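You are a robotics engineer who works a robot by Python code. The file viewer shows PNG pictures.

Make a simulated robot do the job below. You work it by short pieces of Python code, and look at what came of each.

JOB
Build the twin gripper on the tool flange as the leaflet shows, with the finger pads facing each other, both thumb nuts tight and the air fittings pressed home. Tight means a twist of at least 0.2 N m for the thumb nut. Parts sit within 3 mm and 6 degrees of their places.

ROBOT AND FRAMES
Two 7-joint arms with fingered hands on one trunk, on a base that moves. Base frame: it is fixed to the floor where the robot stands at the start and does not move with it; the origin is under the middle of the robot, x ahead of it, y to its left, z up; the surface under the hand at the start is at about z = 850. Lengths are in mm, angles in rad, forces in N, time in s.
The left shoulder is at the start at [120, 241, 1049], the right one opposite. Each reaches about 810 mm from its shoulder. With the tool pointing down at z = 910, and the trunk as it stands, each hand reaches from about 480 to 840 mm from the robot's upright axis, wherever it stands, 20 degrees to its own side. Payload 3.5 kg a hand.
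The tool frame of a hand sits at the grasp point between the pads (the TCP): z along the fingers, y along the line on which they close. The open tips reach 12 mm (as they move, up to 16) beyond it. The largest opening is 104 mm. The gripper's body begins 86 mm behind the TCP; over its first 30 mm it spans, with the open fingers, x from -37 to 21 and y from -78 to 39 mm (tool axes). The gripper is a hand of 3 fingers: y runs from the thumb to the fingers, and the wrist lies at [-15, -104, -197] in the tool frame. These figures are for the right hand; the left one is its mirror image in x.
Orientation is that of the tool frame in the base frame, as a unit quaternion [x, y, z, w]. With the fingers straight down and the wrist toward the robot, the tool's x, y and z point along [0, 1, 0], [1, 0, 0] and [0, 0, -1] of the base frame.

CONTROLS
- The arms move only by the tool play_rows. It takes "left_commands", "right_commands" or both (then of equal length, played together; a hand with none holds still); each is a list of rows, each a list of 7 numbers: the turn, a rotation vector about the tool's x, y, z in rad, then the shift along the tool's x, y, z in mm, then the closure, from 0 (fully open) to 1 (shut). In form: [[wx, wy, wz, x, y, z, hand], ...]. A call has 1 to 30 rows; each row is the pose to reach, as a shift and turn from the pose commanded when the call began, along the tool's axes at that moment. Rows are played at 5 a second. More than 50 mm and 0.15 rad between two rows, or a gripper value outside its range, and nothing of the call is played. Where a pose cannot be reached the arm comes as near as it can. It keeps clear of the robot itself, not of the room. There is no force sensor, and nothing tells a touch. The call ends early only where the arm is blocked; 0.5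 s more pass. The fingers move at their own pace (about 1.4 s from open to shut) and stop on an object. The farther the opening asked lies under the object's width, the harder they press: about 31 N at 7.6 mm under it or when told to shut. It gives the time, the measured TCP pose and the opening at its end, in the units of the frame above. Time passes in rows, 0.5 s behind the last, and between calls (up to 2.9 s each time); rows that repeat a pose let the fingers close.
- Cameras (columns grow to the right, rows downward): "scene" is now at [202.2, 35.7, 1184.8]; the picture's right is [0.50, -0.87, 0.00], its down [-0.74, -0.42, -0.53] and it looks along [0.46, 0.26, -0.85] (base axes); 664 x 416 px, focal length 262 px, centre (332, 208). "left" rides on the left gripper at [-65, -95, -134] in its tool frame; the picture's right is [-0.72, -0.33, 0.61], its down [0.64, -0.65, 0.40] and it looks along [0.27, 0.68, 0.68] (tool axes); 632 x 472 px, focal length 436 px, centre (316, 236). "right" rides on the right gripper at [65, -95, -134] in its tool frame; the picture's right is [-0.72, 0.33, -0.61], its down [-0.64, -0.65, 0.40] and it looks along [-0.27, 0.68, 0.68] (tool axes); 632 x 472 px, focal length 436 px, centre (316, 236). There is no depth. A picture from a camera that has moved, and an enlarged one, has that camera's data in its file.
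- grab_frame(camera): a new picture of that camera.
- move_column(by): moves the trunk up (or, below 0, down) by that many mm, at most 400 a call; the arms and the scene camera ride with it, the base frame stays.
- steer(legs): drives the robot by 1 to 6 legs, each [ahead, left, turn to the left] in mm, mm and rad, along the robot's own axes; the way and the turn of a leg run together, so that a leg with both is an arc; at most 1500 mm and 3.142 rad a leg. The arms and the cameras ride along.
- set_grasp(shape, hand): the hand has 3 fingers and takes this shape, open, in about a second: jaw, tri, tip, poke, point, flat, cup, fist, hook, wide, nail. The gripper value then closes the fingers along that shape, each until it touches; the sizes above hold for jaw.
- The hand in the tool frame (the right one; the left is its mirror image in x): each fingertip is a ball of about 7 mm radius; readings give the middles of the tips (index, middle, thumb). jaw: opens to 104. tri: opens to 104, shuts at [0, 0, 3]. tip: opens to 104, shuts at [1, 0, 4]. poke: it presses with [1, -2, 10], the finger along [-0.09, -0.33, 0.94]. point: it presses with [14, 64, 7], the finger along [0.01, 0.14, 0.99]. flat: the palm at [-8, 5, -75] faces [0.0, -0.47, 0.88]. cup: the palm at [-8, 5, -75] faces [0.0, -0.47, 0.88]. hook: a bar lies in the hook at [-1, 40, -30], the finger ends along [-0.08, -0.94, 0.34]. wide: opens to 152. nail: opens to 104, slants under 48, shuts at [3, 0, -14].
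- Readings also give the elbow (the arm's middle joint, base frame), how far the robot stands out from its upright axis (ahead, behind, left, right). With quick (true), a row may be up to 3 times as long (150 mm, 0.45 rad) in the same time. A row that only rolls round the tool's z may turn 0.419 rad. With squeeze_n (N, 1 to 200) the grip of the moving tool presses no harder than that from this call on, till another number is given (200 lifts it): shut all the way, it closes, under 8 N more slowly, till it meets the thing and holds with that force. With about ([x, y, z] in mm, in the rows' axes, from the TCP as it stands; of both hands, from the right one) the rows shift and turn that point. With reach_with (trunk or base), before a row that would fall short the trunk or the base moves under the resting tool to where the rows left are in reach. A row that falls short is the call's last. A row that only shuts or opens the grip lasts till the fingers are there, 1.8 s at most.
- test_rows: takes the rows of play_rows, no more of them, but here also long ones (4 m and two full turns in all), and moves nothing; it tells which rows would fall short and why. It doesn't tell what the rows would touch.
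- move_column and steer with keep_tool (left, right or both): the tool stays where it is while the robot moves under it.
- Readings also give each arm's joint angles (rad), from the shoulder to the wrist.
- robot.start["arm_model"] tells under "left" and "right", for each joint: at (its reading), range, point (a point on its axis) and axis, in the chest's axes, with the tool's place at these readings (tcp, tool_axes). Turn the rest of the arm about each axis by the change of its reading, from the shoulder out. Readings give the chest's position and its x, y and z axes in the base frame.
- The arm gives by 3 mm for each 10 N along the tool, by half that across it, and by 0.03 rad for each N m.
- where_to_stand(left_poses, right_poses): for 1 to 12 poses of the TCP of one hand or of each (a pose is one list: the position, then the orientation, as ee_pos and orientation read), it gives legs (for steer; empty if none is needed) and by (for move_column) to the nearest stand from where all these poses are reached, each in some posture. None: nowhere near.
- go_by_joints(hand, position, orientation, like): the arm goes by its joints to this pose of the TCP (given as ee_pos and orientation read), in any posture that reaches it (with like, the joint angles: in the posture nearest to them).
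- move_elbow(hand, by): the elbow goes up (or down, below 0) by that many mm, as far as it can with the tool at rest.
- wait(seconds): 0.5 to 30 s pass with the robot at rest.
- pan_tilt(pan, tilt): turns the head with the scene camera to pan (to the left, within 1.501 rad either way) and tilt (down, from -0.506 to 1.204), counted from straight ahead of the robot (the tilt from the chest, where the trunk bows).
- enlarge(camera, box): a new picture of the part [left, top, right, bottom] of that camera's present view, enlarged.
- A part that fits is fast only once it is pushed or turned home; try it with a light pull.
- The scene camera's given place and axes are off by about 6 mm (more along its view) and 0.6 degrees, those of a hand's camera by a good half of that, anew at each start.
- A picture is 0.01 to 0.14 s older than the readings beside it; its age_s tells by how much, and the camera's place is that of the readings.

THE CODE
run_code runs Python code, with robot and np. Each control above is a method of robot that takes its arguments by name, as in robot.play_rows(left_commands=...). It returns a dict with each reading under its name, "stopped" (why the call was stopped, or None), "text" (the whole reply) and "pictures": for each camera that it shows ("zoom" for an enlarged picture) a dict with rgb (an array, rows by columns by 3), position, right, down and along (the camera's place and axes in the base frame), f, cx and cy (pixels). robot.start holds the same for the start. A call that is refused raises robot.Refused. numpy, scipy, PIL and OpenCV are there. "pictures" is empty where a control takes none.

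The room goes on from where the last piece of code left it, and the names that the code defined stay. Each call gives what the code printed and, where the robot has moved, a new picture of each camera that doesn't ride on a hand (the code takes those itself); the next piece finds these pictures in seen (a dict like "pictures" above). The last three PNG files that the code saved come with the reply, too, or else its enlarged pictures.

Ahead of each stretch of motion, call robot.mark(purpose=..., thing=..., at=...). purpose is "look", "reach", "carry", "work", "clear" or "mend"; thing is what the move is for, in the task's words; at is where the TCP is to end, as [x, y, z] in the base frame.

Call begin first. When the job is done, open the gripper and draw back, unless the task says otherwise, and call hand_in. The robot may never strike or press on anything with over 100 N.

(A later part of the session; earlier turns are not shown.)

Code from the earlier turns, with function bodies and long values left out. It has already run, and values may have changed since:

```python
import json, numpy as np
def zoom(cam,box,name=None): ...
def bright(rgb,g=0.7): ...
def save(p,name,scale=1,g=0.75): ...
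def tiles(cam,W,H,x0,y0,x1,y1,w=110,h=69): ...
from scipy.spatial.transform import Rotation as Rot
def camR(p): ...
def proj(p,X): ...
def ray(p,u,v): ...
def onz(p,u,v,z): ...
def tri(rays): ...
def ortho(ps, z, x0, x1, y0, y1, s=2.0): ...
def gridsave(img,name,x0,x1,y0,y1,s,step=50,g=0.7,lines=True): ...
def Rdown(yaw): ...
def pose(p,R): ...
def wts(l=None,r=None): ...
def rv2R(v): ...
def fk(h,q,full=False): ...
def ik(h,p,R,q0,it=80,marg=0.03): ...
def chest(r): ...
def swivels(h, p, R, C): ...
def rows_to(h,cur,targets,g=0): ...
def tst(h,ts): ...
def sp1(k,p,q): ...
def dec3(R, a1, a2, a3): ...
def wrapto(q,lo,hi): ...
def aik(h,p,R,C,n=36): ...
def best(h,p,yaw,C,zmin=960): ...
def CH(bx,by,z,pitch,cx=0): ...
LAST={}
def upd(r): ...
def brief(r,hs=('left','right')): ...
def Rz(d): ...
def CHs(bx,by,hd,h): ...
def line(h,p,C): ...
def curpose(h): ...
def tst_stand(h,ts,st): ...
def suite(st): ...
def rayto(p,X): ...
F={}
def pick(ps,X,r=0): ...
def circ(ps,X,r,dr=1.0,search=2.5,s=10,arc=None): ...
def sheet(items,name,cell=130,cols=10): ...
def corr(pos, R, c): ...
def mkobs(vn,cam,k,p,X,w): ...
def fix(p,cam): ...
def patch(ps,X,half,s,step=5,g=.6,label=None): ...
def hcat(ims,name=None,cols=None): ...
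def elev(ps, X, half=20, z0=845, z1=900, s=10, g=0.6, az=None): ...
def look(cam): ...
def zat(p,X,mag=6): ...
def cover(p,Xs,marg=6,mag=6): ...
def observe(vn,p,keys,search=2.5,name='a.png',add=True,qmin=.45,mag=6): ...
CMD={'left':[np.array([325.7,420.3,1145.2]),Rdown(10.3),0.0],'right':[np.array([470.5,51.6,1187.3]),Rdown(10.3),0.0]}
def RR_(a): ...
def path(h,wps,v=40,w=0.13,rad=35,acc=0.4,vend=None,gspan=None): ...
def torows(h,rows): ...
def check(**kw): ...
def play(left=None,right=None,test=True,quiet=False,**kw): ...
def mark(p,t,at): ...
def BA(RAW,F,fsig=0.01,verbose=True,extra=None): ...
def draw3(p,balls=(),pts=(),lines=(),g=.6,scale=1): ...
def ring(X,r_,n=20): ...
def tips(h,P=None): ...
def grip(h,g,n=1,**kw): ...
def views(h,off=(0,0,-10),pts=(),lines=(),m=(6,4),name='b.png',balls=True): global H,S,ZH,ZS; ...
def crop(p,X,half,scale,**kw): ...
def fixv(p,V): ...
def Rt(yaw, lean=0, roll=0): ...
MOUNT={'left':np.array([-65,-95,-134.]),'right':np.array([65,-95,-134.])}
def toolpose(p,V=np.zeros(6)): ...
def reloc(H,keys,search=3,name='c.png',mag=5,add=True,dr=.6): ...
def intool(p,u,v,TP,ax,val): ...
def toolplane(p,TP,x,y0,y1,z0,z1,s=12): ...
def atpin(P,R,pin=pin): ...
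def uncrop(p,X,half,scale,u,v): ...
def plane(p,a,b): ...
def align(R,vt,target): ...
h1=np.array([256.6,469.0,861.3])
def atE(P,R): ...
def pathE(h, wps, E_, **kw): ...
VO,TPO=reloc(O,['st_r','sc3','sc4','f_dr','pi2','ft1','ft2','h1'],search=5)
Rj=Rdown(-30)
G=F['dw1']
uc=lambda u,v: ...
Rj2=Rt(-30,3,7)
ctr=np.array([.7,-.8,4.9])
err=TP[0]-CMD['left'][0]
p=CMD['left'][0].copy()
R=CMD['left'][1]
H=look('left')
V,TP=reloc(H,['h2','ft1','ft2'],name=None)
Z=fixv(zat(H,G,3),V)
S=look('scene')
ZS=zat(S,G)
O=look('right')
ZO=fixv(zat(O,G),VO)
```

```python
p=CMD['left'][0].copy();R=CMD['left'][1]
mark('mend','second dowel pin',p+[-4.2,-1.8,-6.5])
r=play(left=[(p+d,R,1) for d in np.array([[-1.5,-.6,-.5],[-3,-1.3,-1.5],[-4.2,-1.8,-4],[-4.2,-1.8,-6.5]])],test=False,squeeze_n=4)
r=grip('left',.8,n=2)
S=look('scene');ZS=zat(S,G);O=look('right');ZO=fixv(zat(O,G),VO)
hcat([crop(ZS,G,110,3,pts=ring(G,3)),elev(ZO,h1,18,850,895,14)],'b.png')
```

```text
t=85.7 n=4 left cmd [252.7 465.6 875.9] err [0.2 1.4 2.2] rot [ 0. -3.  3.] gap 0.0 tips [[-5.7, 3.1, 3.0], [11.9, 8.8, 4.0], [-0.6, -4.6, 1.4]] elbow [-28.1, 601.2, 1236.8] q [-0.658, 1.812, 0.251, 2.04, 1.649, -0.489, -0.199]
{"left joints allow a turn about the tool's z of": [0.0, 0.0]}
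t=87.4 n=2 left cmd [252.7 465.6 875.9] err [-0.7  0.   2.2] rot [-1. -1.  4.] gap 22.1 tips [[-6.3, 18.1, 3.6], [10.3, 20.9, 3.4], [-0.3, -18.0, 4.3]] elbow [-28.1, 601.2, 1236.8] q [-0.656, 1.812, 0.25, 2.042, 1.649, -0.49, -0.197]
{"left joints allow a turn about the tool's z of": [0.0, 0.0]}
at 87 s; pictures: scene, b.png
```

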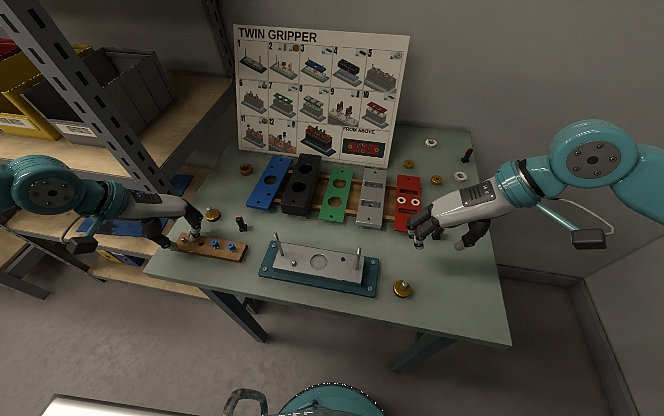

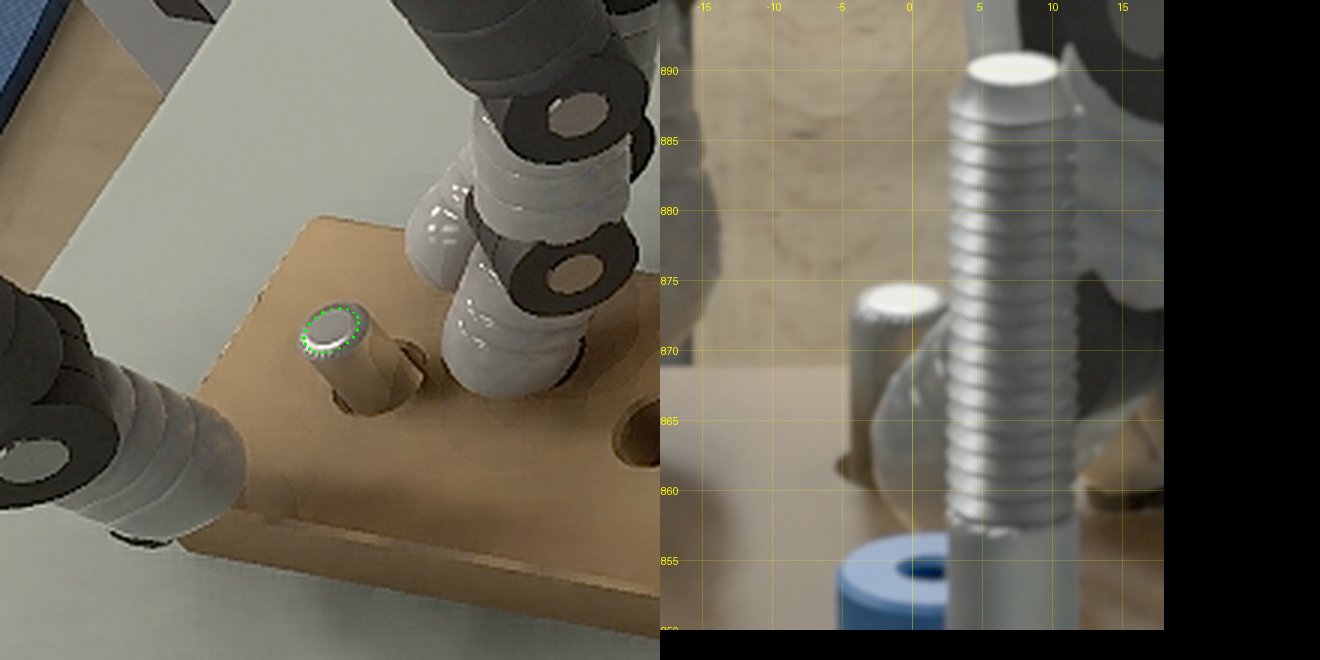

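```python
Rj2=Rt(-30,0,4);p=CMD['left'][0].copy();hr=F['f_dr']
T=[(np.array([256,469,885.]),Rj2),(np.array([256,469,875.]),Rj2),(np.array([258,469,905.]),Rj2),(np.array([345,410,930.]),Rt(-35,0,4)),(np.array([355,300,1000.]),Rt(-40,0,4)),(np.array([305,138,1000.]),Rt(-42,0,4)),(np.array([305,138,891.]),Rt(-42,0,4))]
print(robot.test_rows(left_commands=torows('left',[(a,b,.8) for a,b in T]))['text'])
C=chest(LAST);q=np.array(LAST['left_joint angles'])
for x in aik('left',CMD['left'][0],CMD['left'][1],C,36):
    if x[2][1]>520 and x[1][5]<0: print(round(x[0],2),x[1].round(2),x[2].round(0))
```

```text
left hand would fall short: row 6, 7 (row 6: joint 1, 2 at its end (1 is at the shoulder); short by 16.0 mm and 0.0 rad; another posture of the arm reaches the last pose; with reach_with the robot looks for a place from which the rows are in reach)
left fingertips at the last pose, as now bent (base frame): [[314.0, 122.0, 886.0], [328.0, 133.0, 887.0], [291.0, 150.0, 890.0]]
0.48 [ 0.09  0.83  0.15  2.03  1.17 -1.48 -0.39] [-70. 526. 998.]
0.48 [ 0.07  0.97  0.07  2.03  1.24 -1.34 -0.34] [ -77.  550. 1030.]
0.48 [ 0.06  1.11 -0.03  2.03  1.31 -1.19 -0.29] [ -79.  571. 1065.]
0.48 [ 0.1   1.25 -0.16  2.03  1.38 -1.04 -0.25] [ -76.  587. 1101.]
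0.48 [ 0.26  1.39 -0.43  2.03  1.44 -0.89 -0.22] [ -68.  598. 1139.]
0.48 [ 1.16  1.49 -1.42  2.03  1.51 -0.74 -0.2 ] [ -56.  604. 1177.]
0.3 [-0.85  1.73  0.51  2.03  1.59 -0.59 -0.2 ] [ -39.  604. 1214.]
0.48 [-0.64  1.86  0.19  2.03  1.7  -0.43 -0.22] [ -18.  599. 1248.]
0.48 [-0.59  2.01  0.05  2.03  1.87 -0.28 -0.31] [   6.  589. 1278.]
0.42 [-0.59  2.15 -0.05  2.03  2.29 -0.15 -0.66] [  32.  574. 1305.]
0.18 [-0.61  2.29 -0.14  2.03 -2.68 -0.11 -1.9 ] [  60.  555. 1326.]
0.13 [-0.65  2.43 -0.21  2.03 -1.98 -0.23 -2.52] [  89.  531. 1342.]
at 87 s; pictures: scene
```

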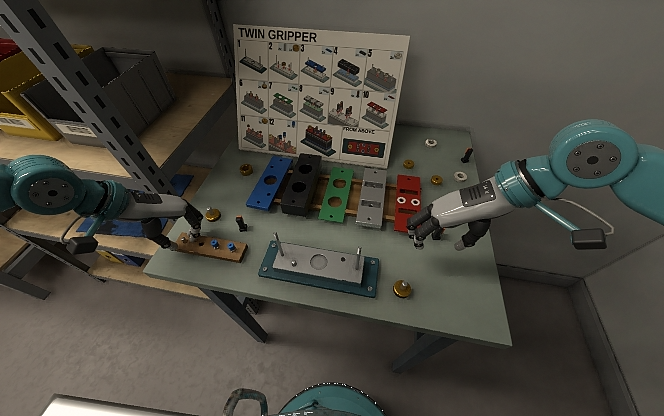

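```python
G=np.array([256.1,469.1,873.3]);ctr=np.array([-.9,-2.4,5.5])
Pj=G-Rj2@ctr;Pj[2]=890
mark('mend','second dowel pin',Pj)
r=play(left=path('left',[(CMD['left'][0]+[0,0,8],None,.8),(Pj,Rj2,.7)],v=10,rad=4))
r=upd(robot.move_elbow(hand='left',by=-140));brief(r,('left',))
r=upd(robot.set_grasp(shape='tip',hand='left'));CMD['left'][2]=0
Pj[2]=879
r=play(left=path('left',[(Pj+[0,0,8],Rj2,.8),(Pj,Rj2,.82)],v=8,rad=4))
H=look('left');V,TP=reloc(H,['h2','ft1','ft2'],name=None)
Z=fixv(zat(H,G,3),V);tp=tips('left',TP)
draw3(Z,[(t,7) for t in tp],ring(G,3),scale=2).save('a.png')
S=look('scene');ZS=zat(S,G);crop(ZS,G,110,4,balls=[(t,7) for t in tp]).save('b.png')
```

```text
t=88.6 n=4 left cmd [259.  468.5 890. ] err [-0.8 -0.1 -1. ] rot [3. 3. 1.] gap 29.7 tips [[-5.5, 23.3, 4.2], [11.2, 22.6, 4.0], [-0.6, -23.6, 2.4]] elbow [-46.9, 607.9, 1225.6] q [-0.553, 1.735, 0.209, 2.084, 1.536, -0.52, -0.152]
{"left joints allow a turn about the tool's z of": [0.0, 0.0]}
t=90.1 stopped=None
 left: [257.4, 467.5, 889.0] yaw -29.9 z [-0.067  0.035 -0.997] gap 29.5 elbow [-59.2, 603.0, 1201.5] q [-0.663, 1.66, 0.379, 2.089, 1.51, -0.611, -0.164]
    tips [[-5.5, 23.3, 4.2], [11.2, 22.6, 4.0], [-0.6, -23.6, 2.4]]
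 chest [-24.1, 62.4, 1200.7] [0.9752, 0.1778, -0.132] base [-73.1, 54.2, 0.179] out [466.0, 240.0, 607.0, 544.0]
t=99.3 n=9 left cmd [259.  468.5 879. ] err [-0.8  0.5  0.6] rot [-0.  3.  1.] gap 17.6 tips [[0.4, 16.0, 3.8], [8.9, -2.8, -47.1], [-0.3, -18.2, 3.0]] elbow [-48.8, 605.5, 1217.1] q [-0.721, 1.714, 0.36, 2.063, 1.508, -0.522, -0.155]
{"left joints allow a turn about the tool's z of": [0.0, 0.0]}
reloc n 3 V [-0.56  0.28  0.26 -0.04 -0.1   0.04] res [0.03 0.04 0.02] TCP-cmd [ 0.29  0.9  -0.82] rot [1.2 3.6 0.6]
at 99 s; pictures: scene, a.png, b.png
```

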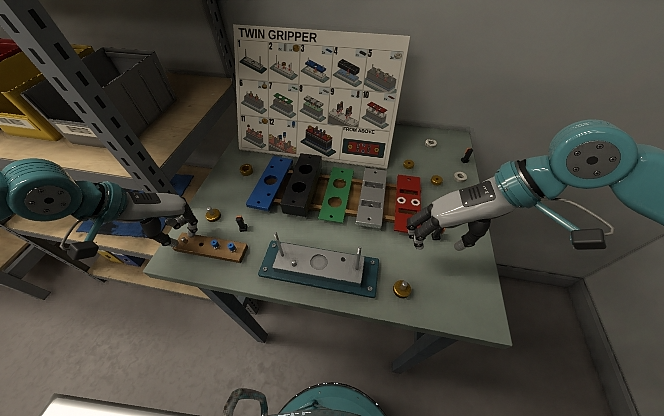

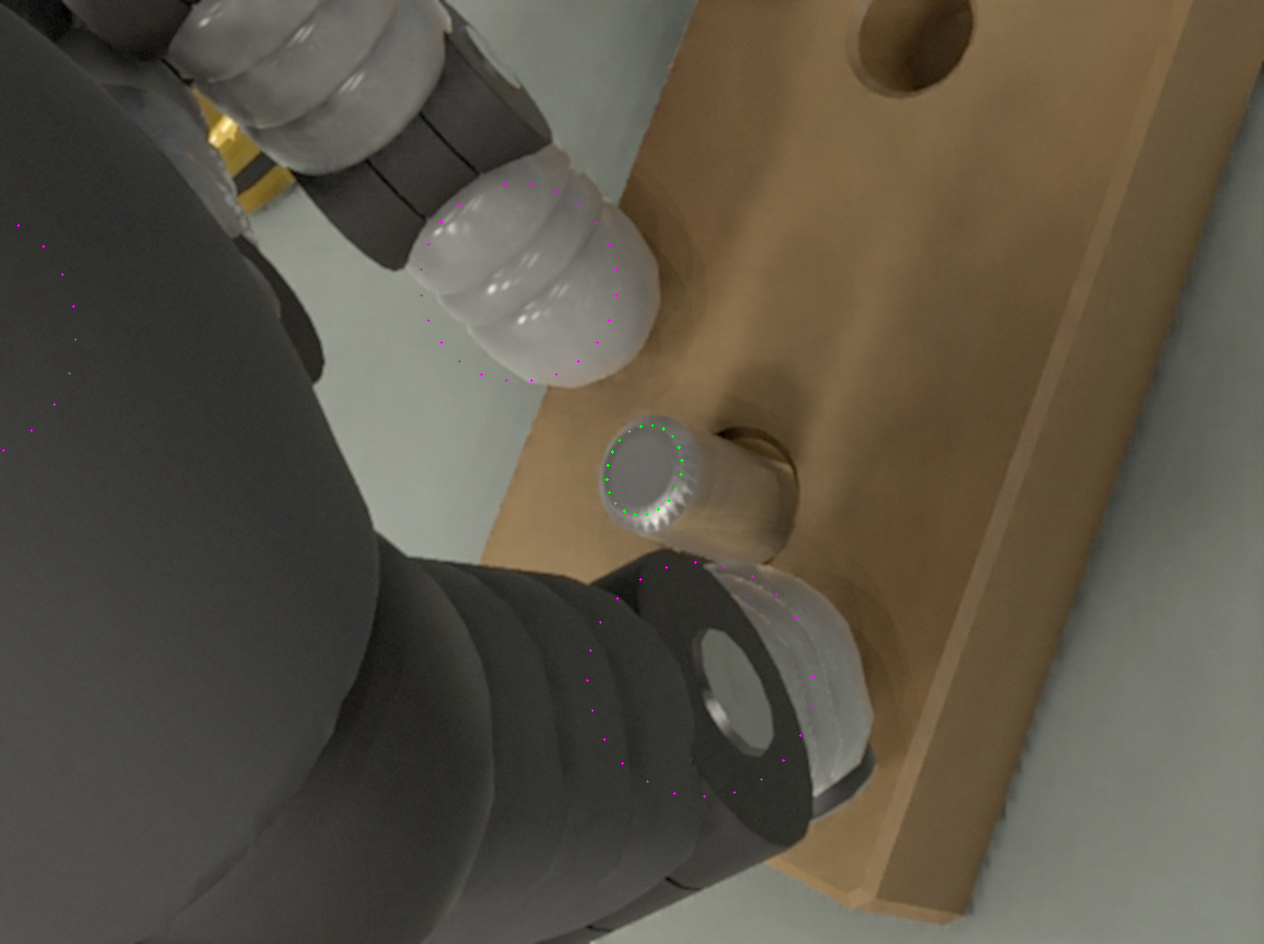

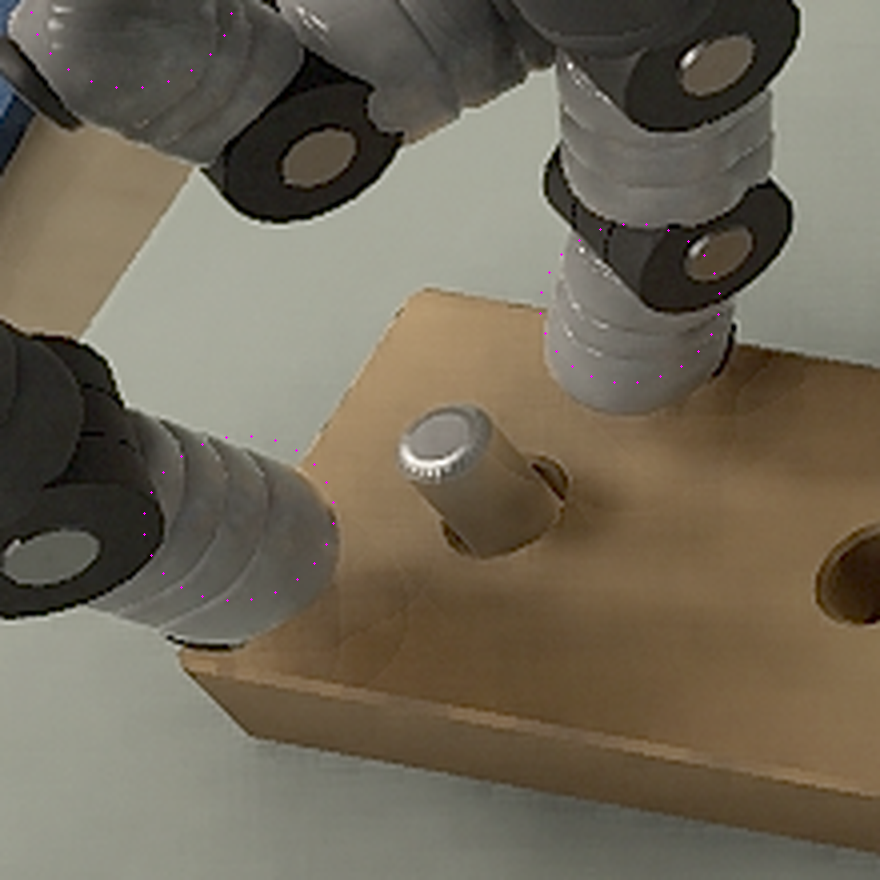

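```python
uc=lambda u,v:uncrop(ZS,G,110,4,u,v)
for n,a,b in(('idx',(632,334),(563,290)),('thumb',(250,552),(745,692))):
    X,e=tri([ray(ZS,*uc(*a)),ray(Z,b[0]/2,b[1]/2)]);print(n,X.round(1),np.round(e,2),'tool',(TP[1].T@(X-TP[0])).round(1),'rel G',(Rdown(-30).T@(X-G)).round(1))
C=chest(LAST);q=np.array(LAST['left_joint angles'])
for zt in (905,):
  for x in aik('left',np.array([259,468.5,zt]),Rj2,C,36):
    if x[2][1]>560 and x[1][5]<0 and x[1][1]<1.5:
        P=np.array([C[0]+C[1]@fk('left',q+(x[1]-q)*t)[0] for t in np.linspace(0,1,11)])
        print(x[1].round(2),x[2].round(0),'dev',(P-P[0]).min(0).round(0),(P-P[0]).max(0).round(0))
```

```text
idx [270.8 461.1 871.4] [0.24 0.24] tool [-1.4 14.7  5.7] rel G [ 0.4 16.8  1.9]
thumb [241.8 478.  873.3] [0.03 0.03] tool [ -1.2 -19.    6.3] rel G [  0.6 -16.8  -0. ]
[ 0.01  1.14  0.07  2.1   1.32 -1.17 -0.27] [ -85.  575. 1075.] dev [-12.  -1.   0.] [ 1. 27. 26.]
[-0.    1.29 -0.01  2.1   1.38 -1.02 -0.23] [ -84.  590. 1114.] dev [-10.  -1.   0.] [ 1. 22. 26.]
[ 0.06  1.43 -0.17  2.1   1.44 -0.87 -0.2 ] [ -78.  600. 1153.] dev [-7. -0.  0.] [ 1. 17. 26.]
at 99 s; pictures: none, as the robot has not moved
```

```python
P0=CMD['left'][0]+Rdown(-30)@np.array([-.5,-.8,0]);Ph=P0.copy();Ph[2]=905
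mark('mend','second dowel pin',Ph)
r=play(left=path('left',[(Ph,Rj2,.82)],v=14))
r=upd(robot.go_by_joints(hand='left',position=[float(x) for x in Ph],orientation=[float(x) for x in Rot.from_matrix(Rj2).as_quat()],like=[0.01,1.14,0.07,2.1,1.32,-1.17,-0.27]));brief(r,('left',))
Pj=P0.copy();Pj[2]=880
r=play(left=path('left',[(Pj,Rj2,.82)],v=12))
H=look('left');V,TP=reloc(H,['h2','ft1','ft2'],name=None)
Z=fixv(zat(H,G,3),V)
for n,q in(('idx',[-1.4,14.7,5.7]),('thumb',[-1.2,-19,6.3])): print(n,(Rdown(-30).T@(TP[0]+TP[1]@q-G)).round(1))
T=[(np.array([258,469,905.]),Rj2),(np.array([345,410,930.]),Rt(-35,0,4)),(np.array([355,300,1000.]),Rt(-40,0,4)),(np.array([305,138,1000.]),Rt(-42,0,4)),(np.array([305,138,891.]),Rt(-42,0,4))]
print(robot.test_rows(left_commands=torows('left',[(a,b,.8) for a,b in T]))['text'])
```

```text
t=100.6 n=4 left cmd [258.  468.5 905. ] err [-1.   0.8  0.5] rot [-0.  3.  1.] gap 17.2 tips [[0.4, 16.0, 3.8], [8.9, -4.0, -46.9], [-0.3, -18.2, 3.0]] elbow [-65.1, 603.8, 1204.8] q [-0.613, 1.632, 0.382, 2.1, 1.525, -0.67, -0.175]
{"left joints allow a turn about the tool's z of": [3.142, -2.618]}
t=102.3 stopped=None
 left: [257.2, 469.5, 905.2] yaw -29.7 z [-0.062  0.038 -0.997] gap 17.2 elbow [-86.4, 573.2, 1075.6] q [-0.002, 1.14, 0.082, 2.101, 1.312, -1.178, -0.267]
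    tips [[0.4, 16.0, 3.8], [8.9, -4.0, -46.9], [-0.3, -18.2, 3.0]]
 chest [-25.4, 62.0, 1204.6] [0.9757, 0.1778, -0.1284] base [-73.1, 54.2, 0.179] out [466.0, 240.0, 590.0, 543.0]
t=103.5 n=4 left cmd [258.  468.5 880. ] err [-0.4  0.2 -0.7] rot [4. 1. 5.] gap 17.2 tips [[0.4, 16.0, 3.8], [8.9, -4.0, -46.9], [-0.3, -18.2, 3.0]] elbow [-91.0, 570.1, 1066.6] q [-0.021, 1.105, 0.044, 2.072, 1.269, -1.134, -0.298]
{"left joints allow a turn about the tool's z of": [3.142, -1.571]}
reloc n 3 V [ 0.49  1.15  1.18 -0.21  0.05  0.1 ] res [0.08 0.04 0.08] TCP-cmd [-0.19  0.74 -1.36] rot [2.3 1.3 2.6]
idx [-0.4 15.7  1.4]
thumb [ -0.3 -18.   -0.4]
every row is in reach
left fingertips at the last pose, as now bent (base frame): [[317.0, 127.0, 886.0], [310.0, 145.0, 938.0], [291.0, 150.0, 889.0]]
at 104 s; pictures: scene, 541_zoom.png, 542_zoom.png, 543_zoom.png
```

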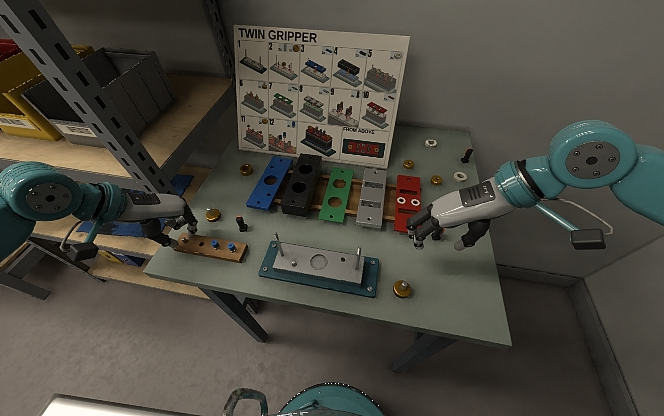

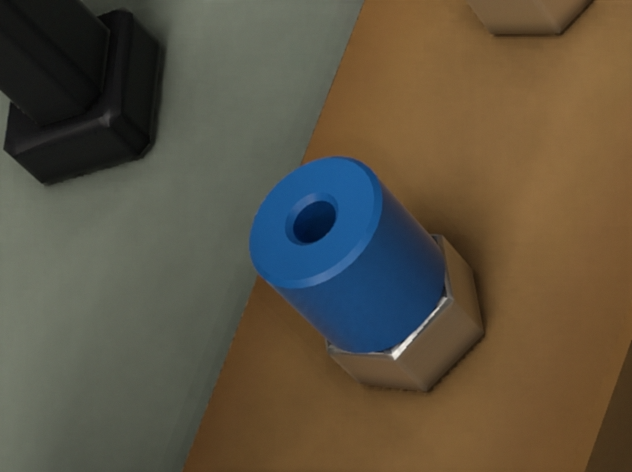

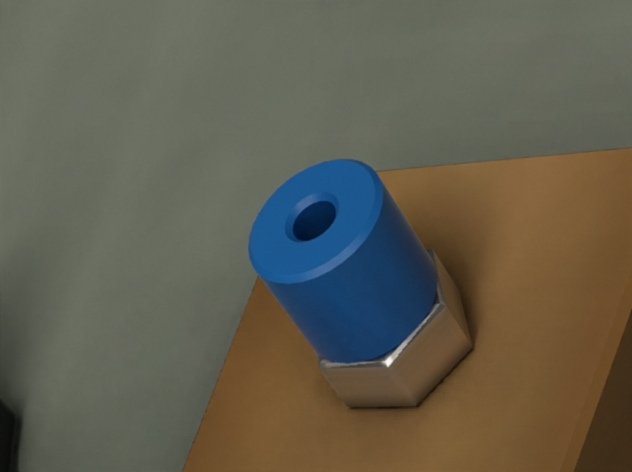

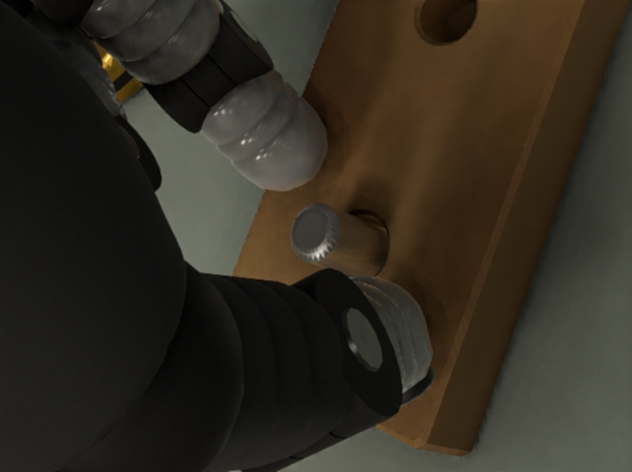

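```python
p=CMD['left'][0]+Rdown(-30)@np.array([.35,.4,3.1])
r=play(left=path('left',[(p,Rj2,.82)],v=3),quiet=True)
r=grip('left',1.0,n=4,squeeze_n=4)
S=look('scene');ZS=zat(S,G);H=look('left');Z=fixv(zat(H,G,4),V)
hcat([crop(ZS,G,80,4,pts=ring(G,3)),crop(Z,G,200,1.6)],'b.png')
```

```text
{"left joints allow a turn about the tool's z of": [3.142, -1.571]}
t=106.3 n=4 left cmd [258.5 468.6 876.9] err [-0.8  0.3  1. ] rot [4. 1. 5.] gap 4.3 tips [[-0.9, 9.0, 4.6], [8.9, -2.8, -54.1], [0.0, -10.0, 2.3]] elbow [-87.9, 570.4, 1064.2] q [-0.016, 1.1, 0.035, 2.063, 1.264, -1.129, -0.304]
{"left joints allow a turn about the tool's z of": [3.142, -1.571]}
at 106 s; pictures: scene, b.png
```

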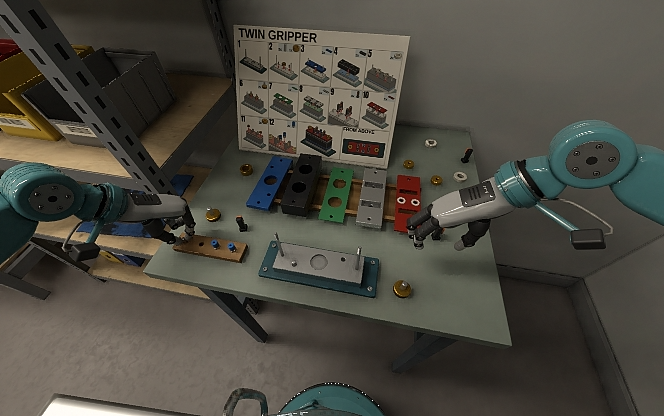

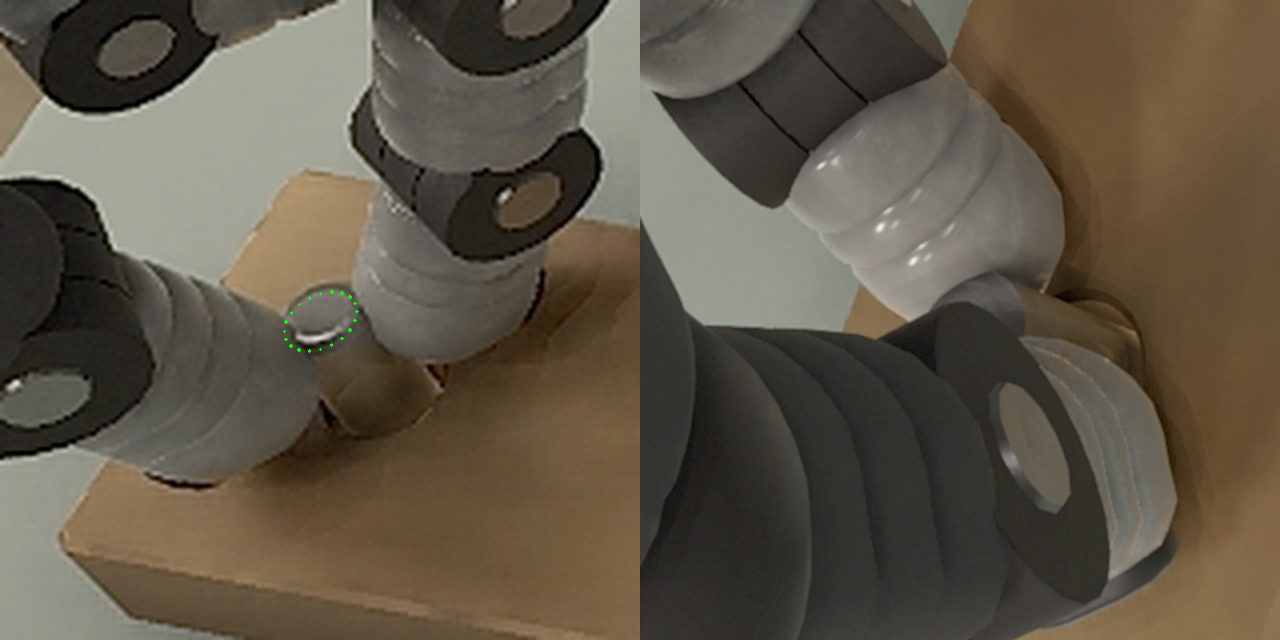

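```python
p=CMD['left'][0].copy();R=CMD['left'][1]
mark('carry','second dowel pin',p+[0,0,9])
r=play(left=[(p+[0,0,z],R,1) for z in(2,5,9)],test=False)
G2=G+[0,0,9];S=look('scene');ZS=zat(S,G);H=look('left');Z=fixv(zat(H,G2,4),V)
hcat([crop(ZS,G2,80,4,pts=ring(G2,3)),crop(Z,G2,200,1.6)],'b.png')
```

```text
t=107.3 n=3 left cmd [258.5 468.6 885.9] err [ 0.4 -0.4 -0.1] rot [ 2. -0.  5.] gap 4.6 tips [[-0.9, 9.0, 4.6], [9.9, -3.4, -54.5], [0.0, -10.0, 2.3]] elbow [-89.6, 569.9, 1067.4] q [-0.014, 1.114, 0.049, 2.077, 1.278, -1.143, -0.29]
{"left joints allow a turn about the tool's z of": [3.142, -1.571]}
at 107 s; pictures: scene, b.png
```

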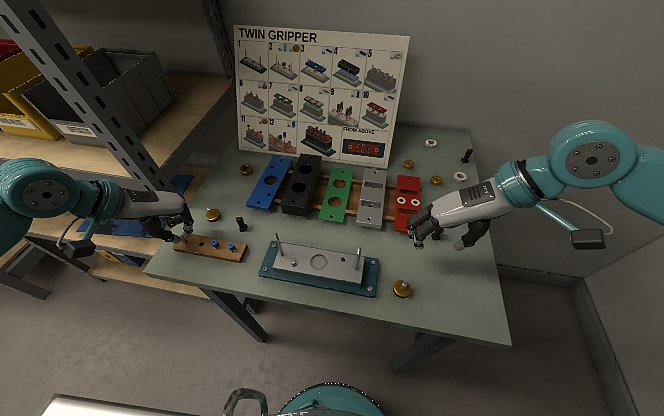

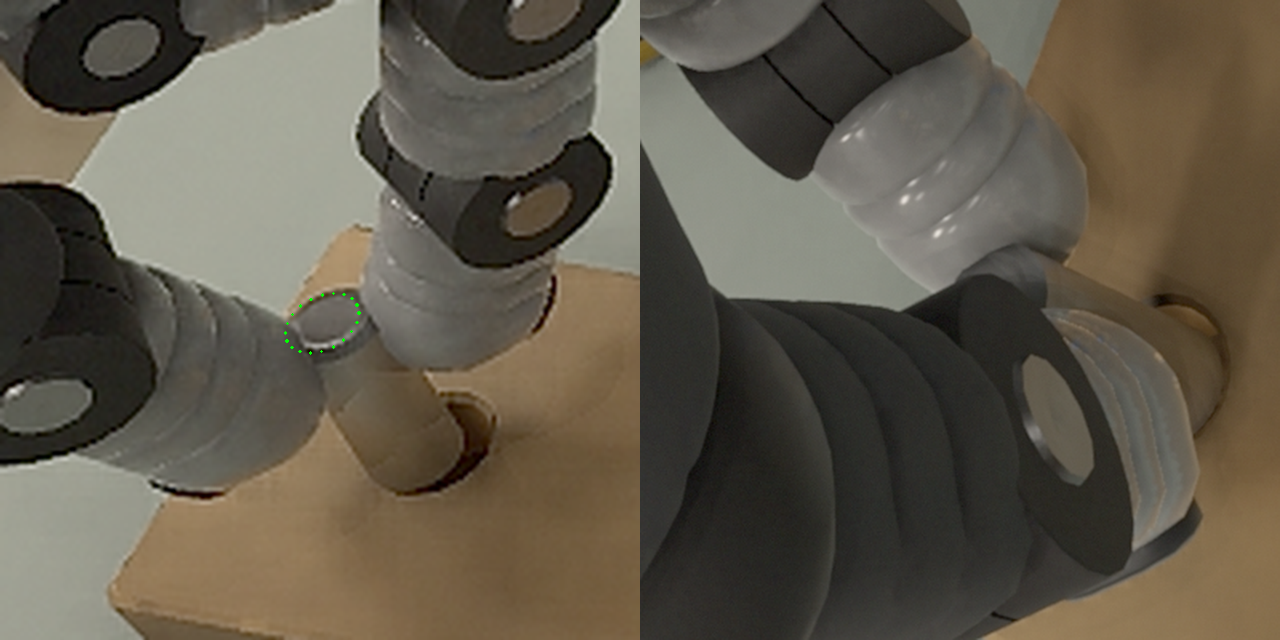

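```python
p=CMD['left'][0].copy();R=CMD['left'][1];Rq=Rt(-42,0,4)
offd=R.T@(G2-p) # dowel top in cmd tool frame
hr=np.array([304.0,138.0,877.8]);Pq=hr+[0,0,29]-Rq@offd;print(offd,Pq)
rl=path('left',[(p+[2,0,40],R),((340,320,938),Rt(-37,0,4)),((338,200,938),Rq),(Pq+[0,0,22],Rq),(Pq,Rq)],v=26,acc=.2,rad=30,vend=3)
mark('carry','second dowel pin',Pq)
r=play(left=rl)
S=look('scene');H=look('left');O=look('right');X=hr+[0,0,15]
VO,TPO=reloc(O,['st_r','sc3','sc4','f_dr','pi2'],search=3,name=None)
ZS=zat(S,X);ZO=fixv(zat(O,X,5),VO)
hcat([elev(ZS,hr,15,868,913,14),elev(ZO,hr,15,868,913,14)],'a.png')
def rightvec(p,X): d=np.array(X)[:2]-p['position'][:2];d/=np.linalg.norm(d);return np.array([d[1],-d[0]])
print(rightvec(ZS,hr),rightvec(ZO,hr))
```

```text
[-0.75       -2.12089878  3.75709852] [306.26890837 136.96629028 910.4       ]
t=112.2 n=23 left cmd [306.3 137.  910.4] err [0.2 1.  0.7] rot [ 3. -1.  1.] gap 3.9 tips [[-0.9, 9.0, 4.6], [9.9, -3.4, -54.5], [0.2, -9.3, 2.3]] elbow [118.8, 417.7, 975.2] q [0.764, 0.351, -0.902, 2.161, 0.665, -1.604, 0.307]
{"left joints allow a turn about the tool's z of": [3.491, -0.698]}
reloc n 5 V [-0.1  -0.39 -0.02  0.64 -0.38 -0.75] res [0.07 0.1  0.03 0.28 0.4 ] TCP-cmd [-1.6   0.65 -0.68] rot [1.  2.1 2.6]
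[ 0.21769955 -0.97601583] [ 9.99999944e-01 -3.35400042e-04]
at 112 s; pictures: scene, a.png
```

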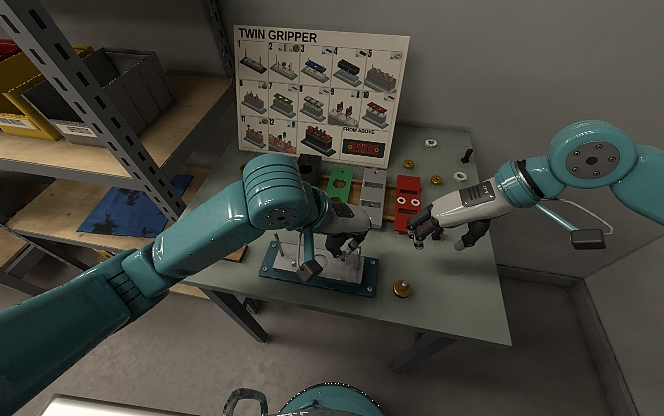

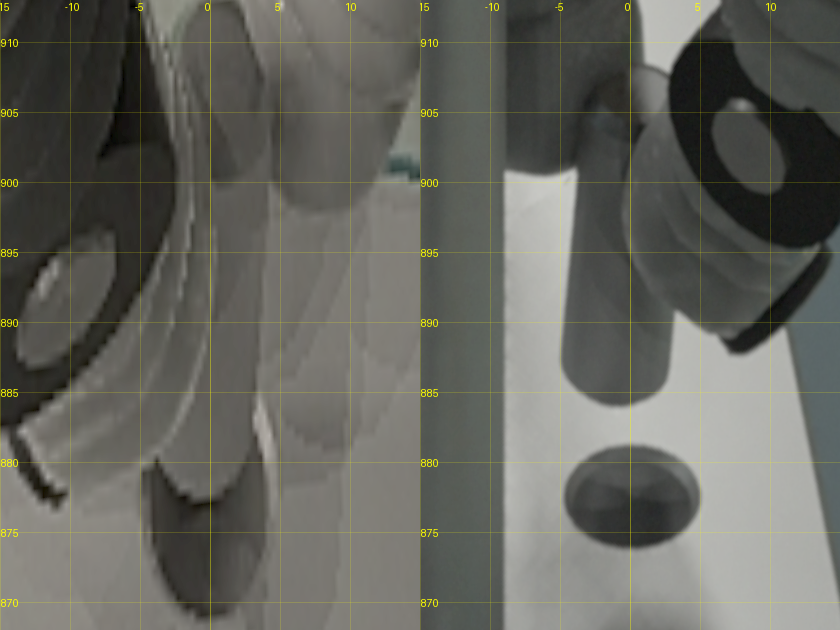

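```python
p=CMD['left'][0].copy();R=CMD['left'][1]
B=hr+[-1.15,.26,8.2];Bt=R.T@(B-p);a_=np.array([.085,-.055,1]);a_/=np.linalg.norm(a_)
Rn=align(R,R.T@a_,np.array([0,0,1.]))
rl=pathE('left',[(hr+[0,0,3],Rn),(hr+[0,0,-8],Rn)],Bt,v=4.5,w=.05,rad=2)
mark('carry','second dowel pin',rl[-1][0])
r=play(left=rl)
S=look('scene');O=look('right');X=hr+[0,0,8]
ZS=zat(S,X);ZO=fixv(zat(O,X,5),VO)
hcat([elev(ZS,hr,15,863,903,14),elev(ZO,hr,15,863,903,14)],'a.png')
```

```text
t=113.9 n=7 left cmd [305.3 138.1 894.4] err [-0.3 -1.3 -1.4] rot [-3.  4. -2.] gap 3.9 tips [[-0.9, 9.0, 4.6], [9.9, -3.4, -54.5], [0.2, -9.3, 2.3]] elbow [91.9, 432.7, 964.9] q [0.672, 0.415, -0.908, 2.206, 0.583, -1.456, 0.281]
{"left joints allow a turn about the tool's z of": [3.665, -1.047]}
at 114 s; pictures: scene, a.png
```

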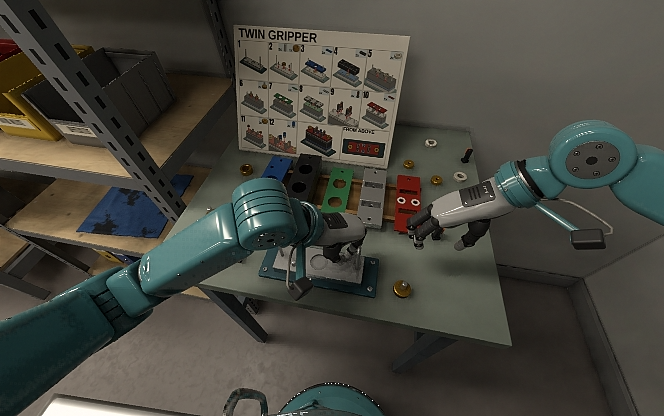

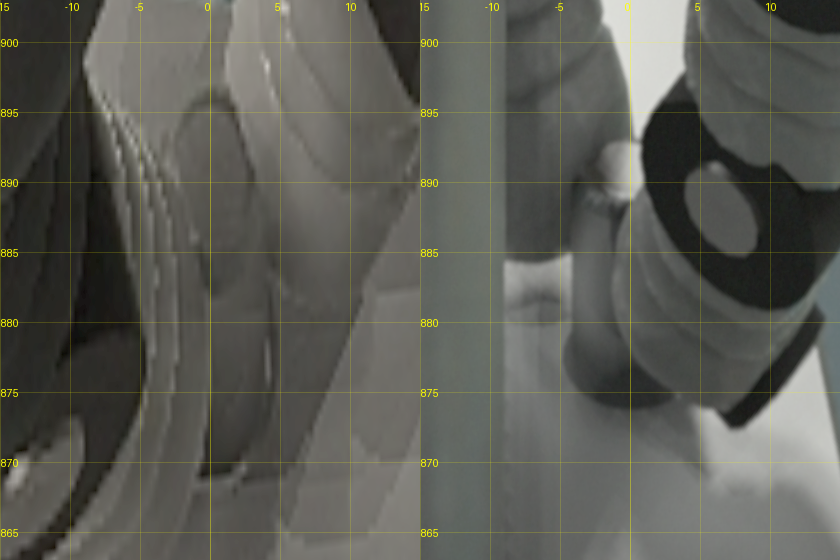

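```python
def segd(A,B,P): 
    t=np.clip(((P-A)@(B-A))/((B-A)@(B-A)),0,1);return np.linalg.norm(P-A-t[...,None]*(B-A),axis=-1)
POST=np.array([[x,y,z] for x,y in((325,570),(368,574),(322,612)) for z in range(850,1500,20)]+[[x,570+.09*(x-325),z] for x in range(380,800,20) for z in(900,950)],float)
LEAF=np.array([[560+ (520-y)*.105+ (z-850)*.30,y,z] for y in range(100,521,20) for z in range(850,1140,20)],float)
STUD=np.array([[*F[k][:2],z] for k in('st_l','st_r') for z in range(880,961,10)],float)
def predict(h,rows):
    C=chest(LAST);q=np.array(LAST[h+'_joint angles']);out=[]
    for p,R,g in rows:
        q,ok=ik(h,C[1].T@(p-C[0]),C[1].T@R,q,marg=0.0)
        _,_,P,_=fk(h,q,True);P=P@C[1].T+C[0];sx=1 if h=='left' else -1
        segs=[(P[1],P[3],65),(P[3],P[5],55),(P[5],p+R@[8*sx,-25,-105],42),(P[5],p+R@MOUNT[h],28)]
        out.append([min((segd(a,b,O_)-r_).min() for a,b,r_ in segs) for O_ in(POST,LEAF,STUD)]+[P[3][2]])
    out=np.array(out);print('min clear post/leaflet/stud, elbow z',out.min(0).round(0),'end q',q.round(2),'elbow',P[3].round(0))
mark('clear','second dowel pin',CMD['left'][0]+[0,0,60])
grip('left',.82,quiet=True)
p=CMD['left'][0].copy();R=CMD['left'][1];b=F['bush'];print(b)
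Rb=Rdown(-10);Pb=b-Rb@np.array([.7,-1.5,0]);Pb[2]=905
rl=path('left',[(p+[0,0,60],R,.82),((370,200,985),Rdown(-35),.7),(Pb+[-10,-20,50],Rb,.55),(Pb,Rb,.5)],v=40,acc=.35)
predict('left',rl)
mark('reach','brass bush',Pb)
r=play(left=rl)
r=upd(robot.set_grasp(shape='jaw',hand='left'));CMD['left'][2]=0
S=look('scene');O=look('right')
hcat([elev(zat(S,F['f_dl']),F['f_dl'],15,863,903,14),elev(zat(S,hr),hr,15,863,903,14),elev(fixv(zat(O,hr,5),VO),hr,15,863,903,14)],'a.png')
```

```text
{"left joints allow a turn about the tool's z of": [3.665, -1.047]}
[492.22913334 455.12643976 861.86747862]
min clear post/leaflet/stud, elbow z [ 27.  95.  32. 970.] end q [ 0.92  0.59 -0.49  1.35  0.84 -1.23 -0.08] elbow [ 121.  492. 1038.]
t=118.7 n=15 left cmd [493.6 454.2 905. ] err [-1.7  0.2  2. ] rot [-5. -4.  0.] gap 51.1 tips [[0.0, 32.4, 3.8], [9.4, -3.8, -48.3], [0.7, -34.1, 3.0]] elbow [119.7, 490.7, 1039.4] q [0.916, 0.59, -0.489, 1.347, 0.848, -1.227, -0.082]
{"left joints allow a turn about the tool's z of": [0.873, -2.094]}
at 120 s; pictures: scene, a.png
```

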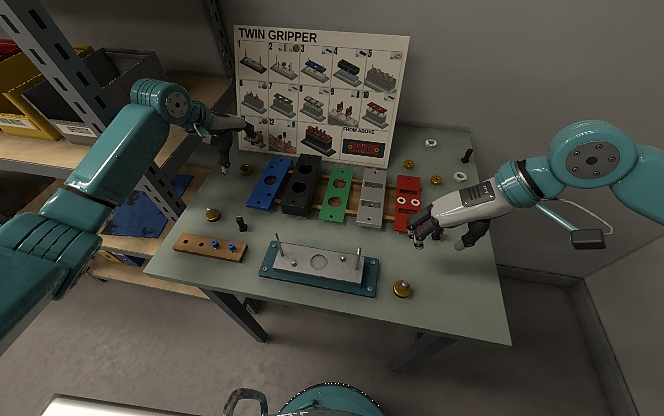

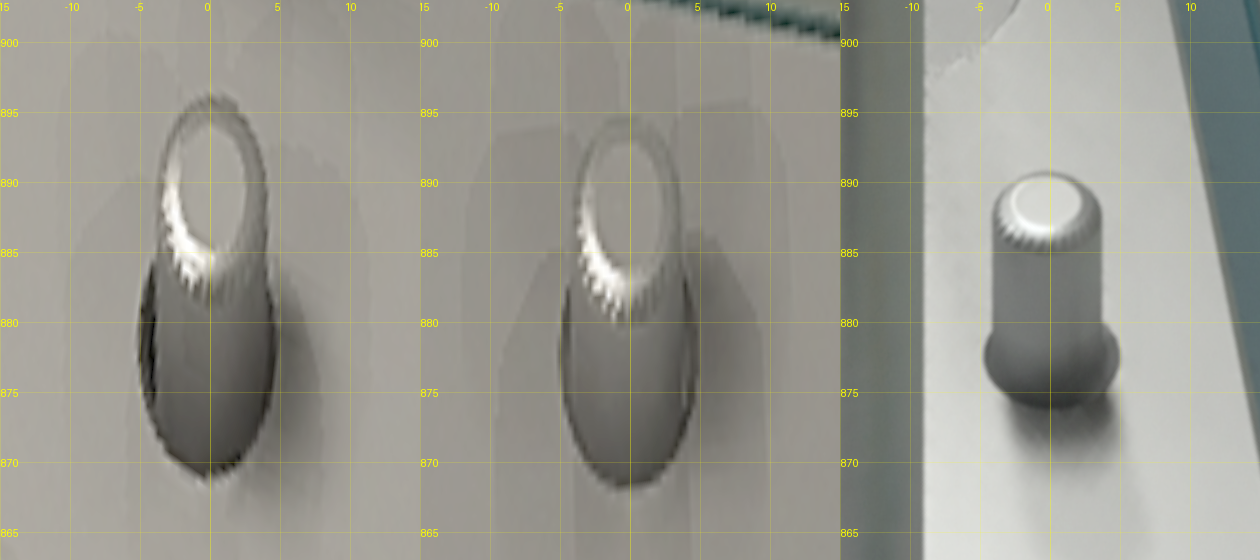

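```python
H=look('left');V,TP=reloc(H,['bush','bl_sf','bl_df','bl_c','bl_dn','bl_sn'],search=4)
err=TP[0]-CMD['left'][0]
Rb=Rt(-10,2,2);ctr=np.array([.7,-1.8,5.2])
Pb=np.array([b[0],b[1],859.4])-Rb@ctr-err;print(Pb)
mark('reach','brass bush',Pb)
r=play(left=path('left',[(Pb+[0,0,18],Rb,.52),(Pb,Rb,.55)],v=16,rad=6,vend=2.5))
H=look('left');V,TP=reloc(H,['bl_sf','bl_df','bl_c','bl_dn','bl_sn'],search=4,name=None)
S=look('scene');ZS=zat(S,b);Z=fixv(zat(H,b,2.5),V)
hcat([crop(ZS,b,110,3,pts=ring(b,16)),draw3(Z,pts=ring(b,16))],'a.png')
```

```text
reloc n 4 V [-1.11  0.9   0.75 -0.17 -0.26  0.16] res [0.07 0.12 0.1  0.04] TCP-cmd [ 0.37  1.2  -0.45] rot [-1.7 -3.  -1.1]
[493.7162742  453.06848955 865.00543157]
t=124.5 n=9 left cmd [493.7 453.1 865. ] err [-1.2  0.5 -0. ] rot [1. 2. 1.] gap 47.6 tips [[-6.1, 31.9, 3.6], [11.0, 29.5, 4.0], [0.1, -30.6, 3.5]] elbow [125.6, 482.3, 1031.8] q [0.901, 0.552, -0.503, 1.227, 0.86, -1.173, -0.14]
{"left joints allow a turn about the tool's z of": [0.698, -1.92]}
reloc n 3 V [-1.25  1.01  1.19 -0.23 -0.21 -0.02] res [0.11 0.1  0.04] TCP-cmd [-0.2   1.62 -1.23] rot [-0.   1.7  0.8]
at 124 s; pictures: scene, c.png, a.png
```

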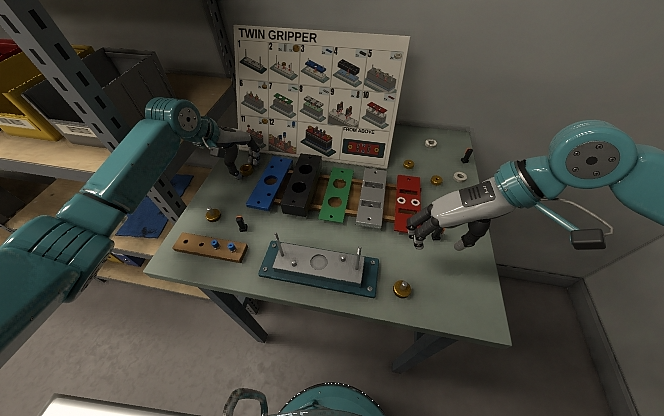

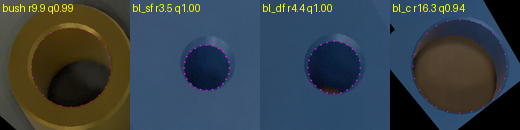

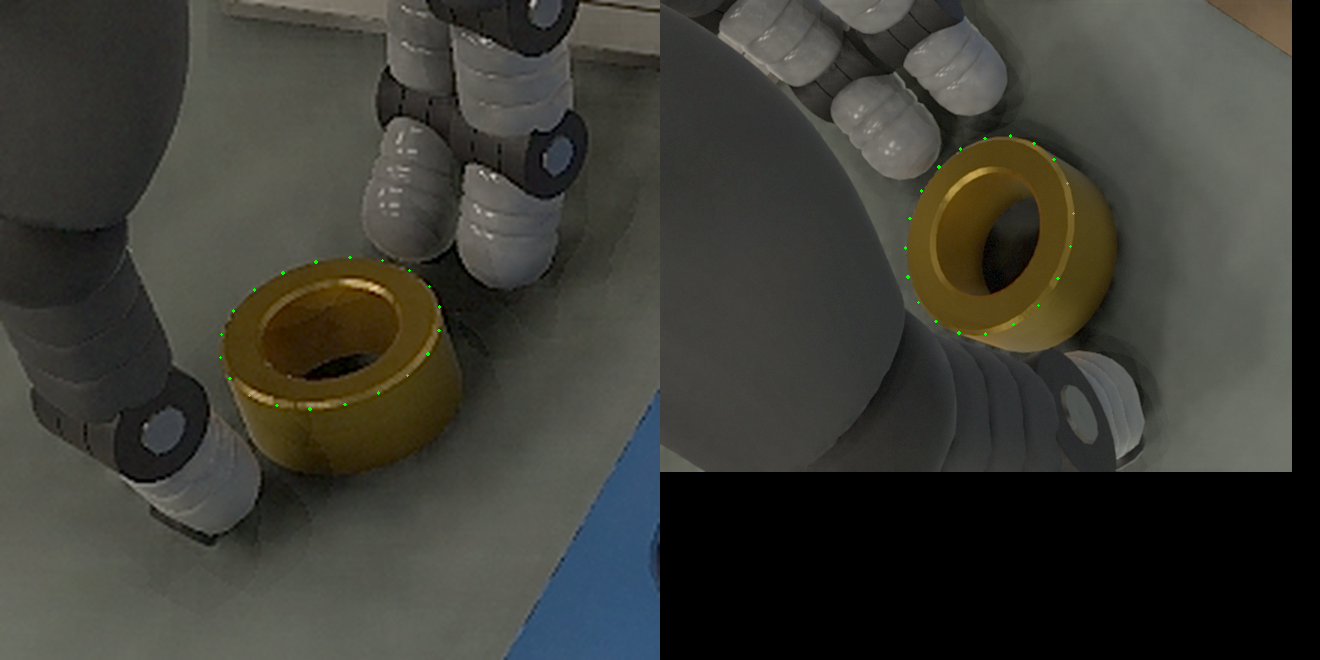

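```python
r=grip('left',1.0,n=2,squeeze_n=8)
p=CMD['left'][0].copy();R=CMD['left'][1]
mark('carry','brass bush',p+[0,0,15])
r=play(left=[(p+[0,0,z],R,1) for z in(3,9,15)],test=False)
H=look('left');V,TP=reloc(H,['bl_sf','bl_df','bl_c','bl_dn','bl_sn'],search=4,name=None);b2=b+[0,0,15]
S=look('scene');ZS=zat(S,b2);Z=fixv(zat(H,b2,3),V)
hcat([crop(ZS,b2,110,3,pts=ring(b2,16)),draw3(Z,pts=ring(b2,16))],'a.png')
c1=circ(ZS,b2,9.9,search=3);c2=circ(Z,b2,9.9,search=3)
X,e=tri([rayto(ZS,c1['X']),rayto(Z,c2['X'])]);print(X-b2,e,c1['q'],c2['q'],c1['r'],c2['r']);sheet([('s',c1['vis']),('h',c2['vis'])],'b.png',260,2)
```

```text
t=126.3 n=2 left cmd [493.7 453.1 865. ] err [-1.1  0.6  0.2] rot [ 1. -1.  2.] gap 25.1 tips [[-6.3, 17.6, 3.5], [11.4, 17.9, 4.3], [-0.8, -22.1, 2.7]] elbow [125.6, 482.3, 1031.8] q [0.901, 0.552, -0.501, 1.227, 0.86, -1.173, -0.14]
{"left joints allow a turn about the tool's z of": [0.698, -1.92]}
t=127.5 n=3 left cmd [493.7 453.1 880. ] err [0.3 0.7 1.1] rot [ 1. -1.  2.] gap 24.8 tips [[-6.3, 17.6, 3.5], [10.5, 16.4, 3.9], [-0.3, -22.3, 3.0]] elbow [124.8, 485.3, 1034.4] q [0.92, 0.56, -0.497, 1.253, 0.866, -1.21, -0.122]
{"left joints allow a turn about the tool's z of": [0.698, -1.92]}
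reloc n 3 V [-0.13  0.59  0.44 -0.24 -0.08 -0.07] res [0.14 0.08 0.03] TCP-cmd [ 0.41  1.96 -0.38] rot [ 1.6 -0.5  0.5]
[-1.23699436  0.56463886  0.76215994] [0.13027544990107695, 0.13027544990075132] 0.5416666666666666 0.625 9.649162316755586 9.973190759907052
at 128 s; pictures: scene, a.png, b.png
```

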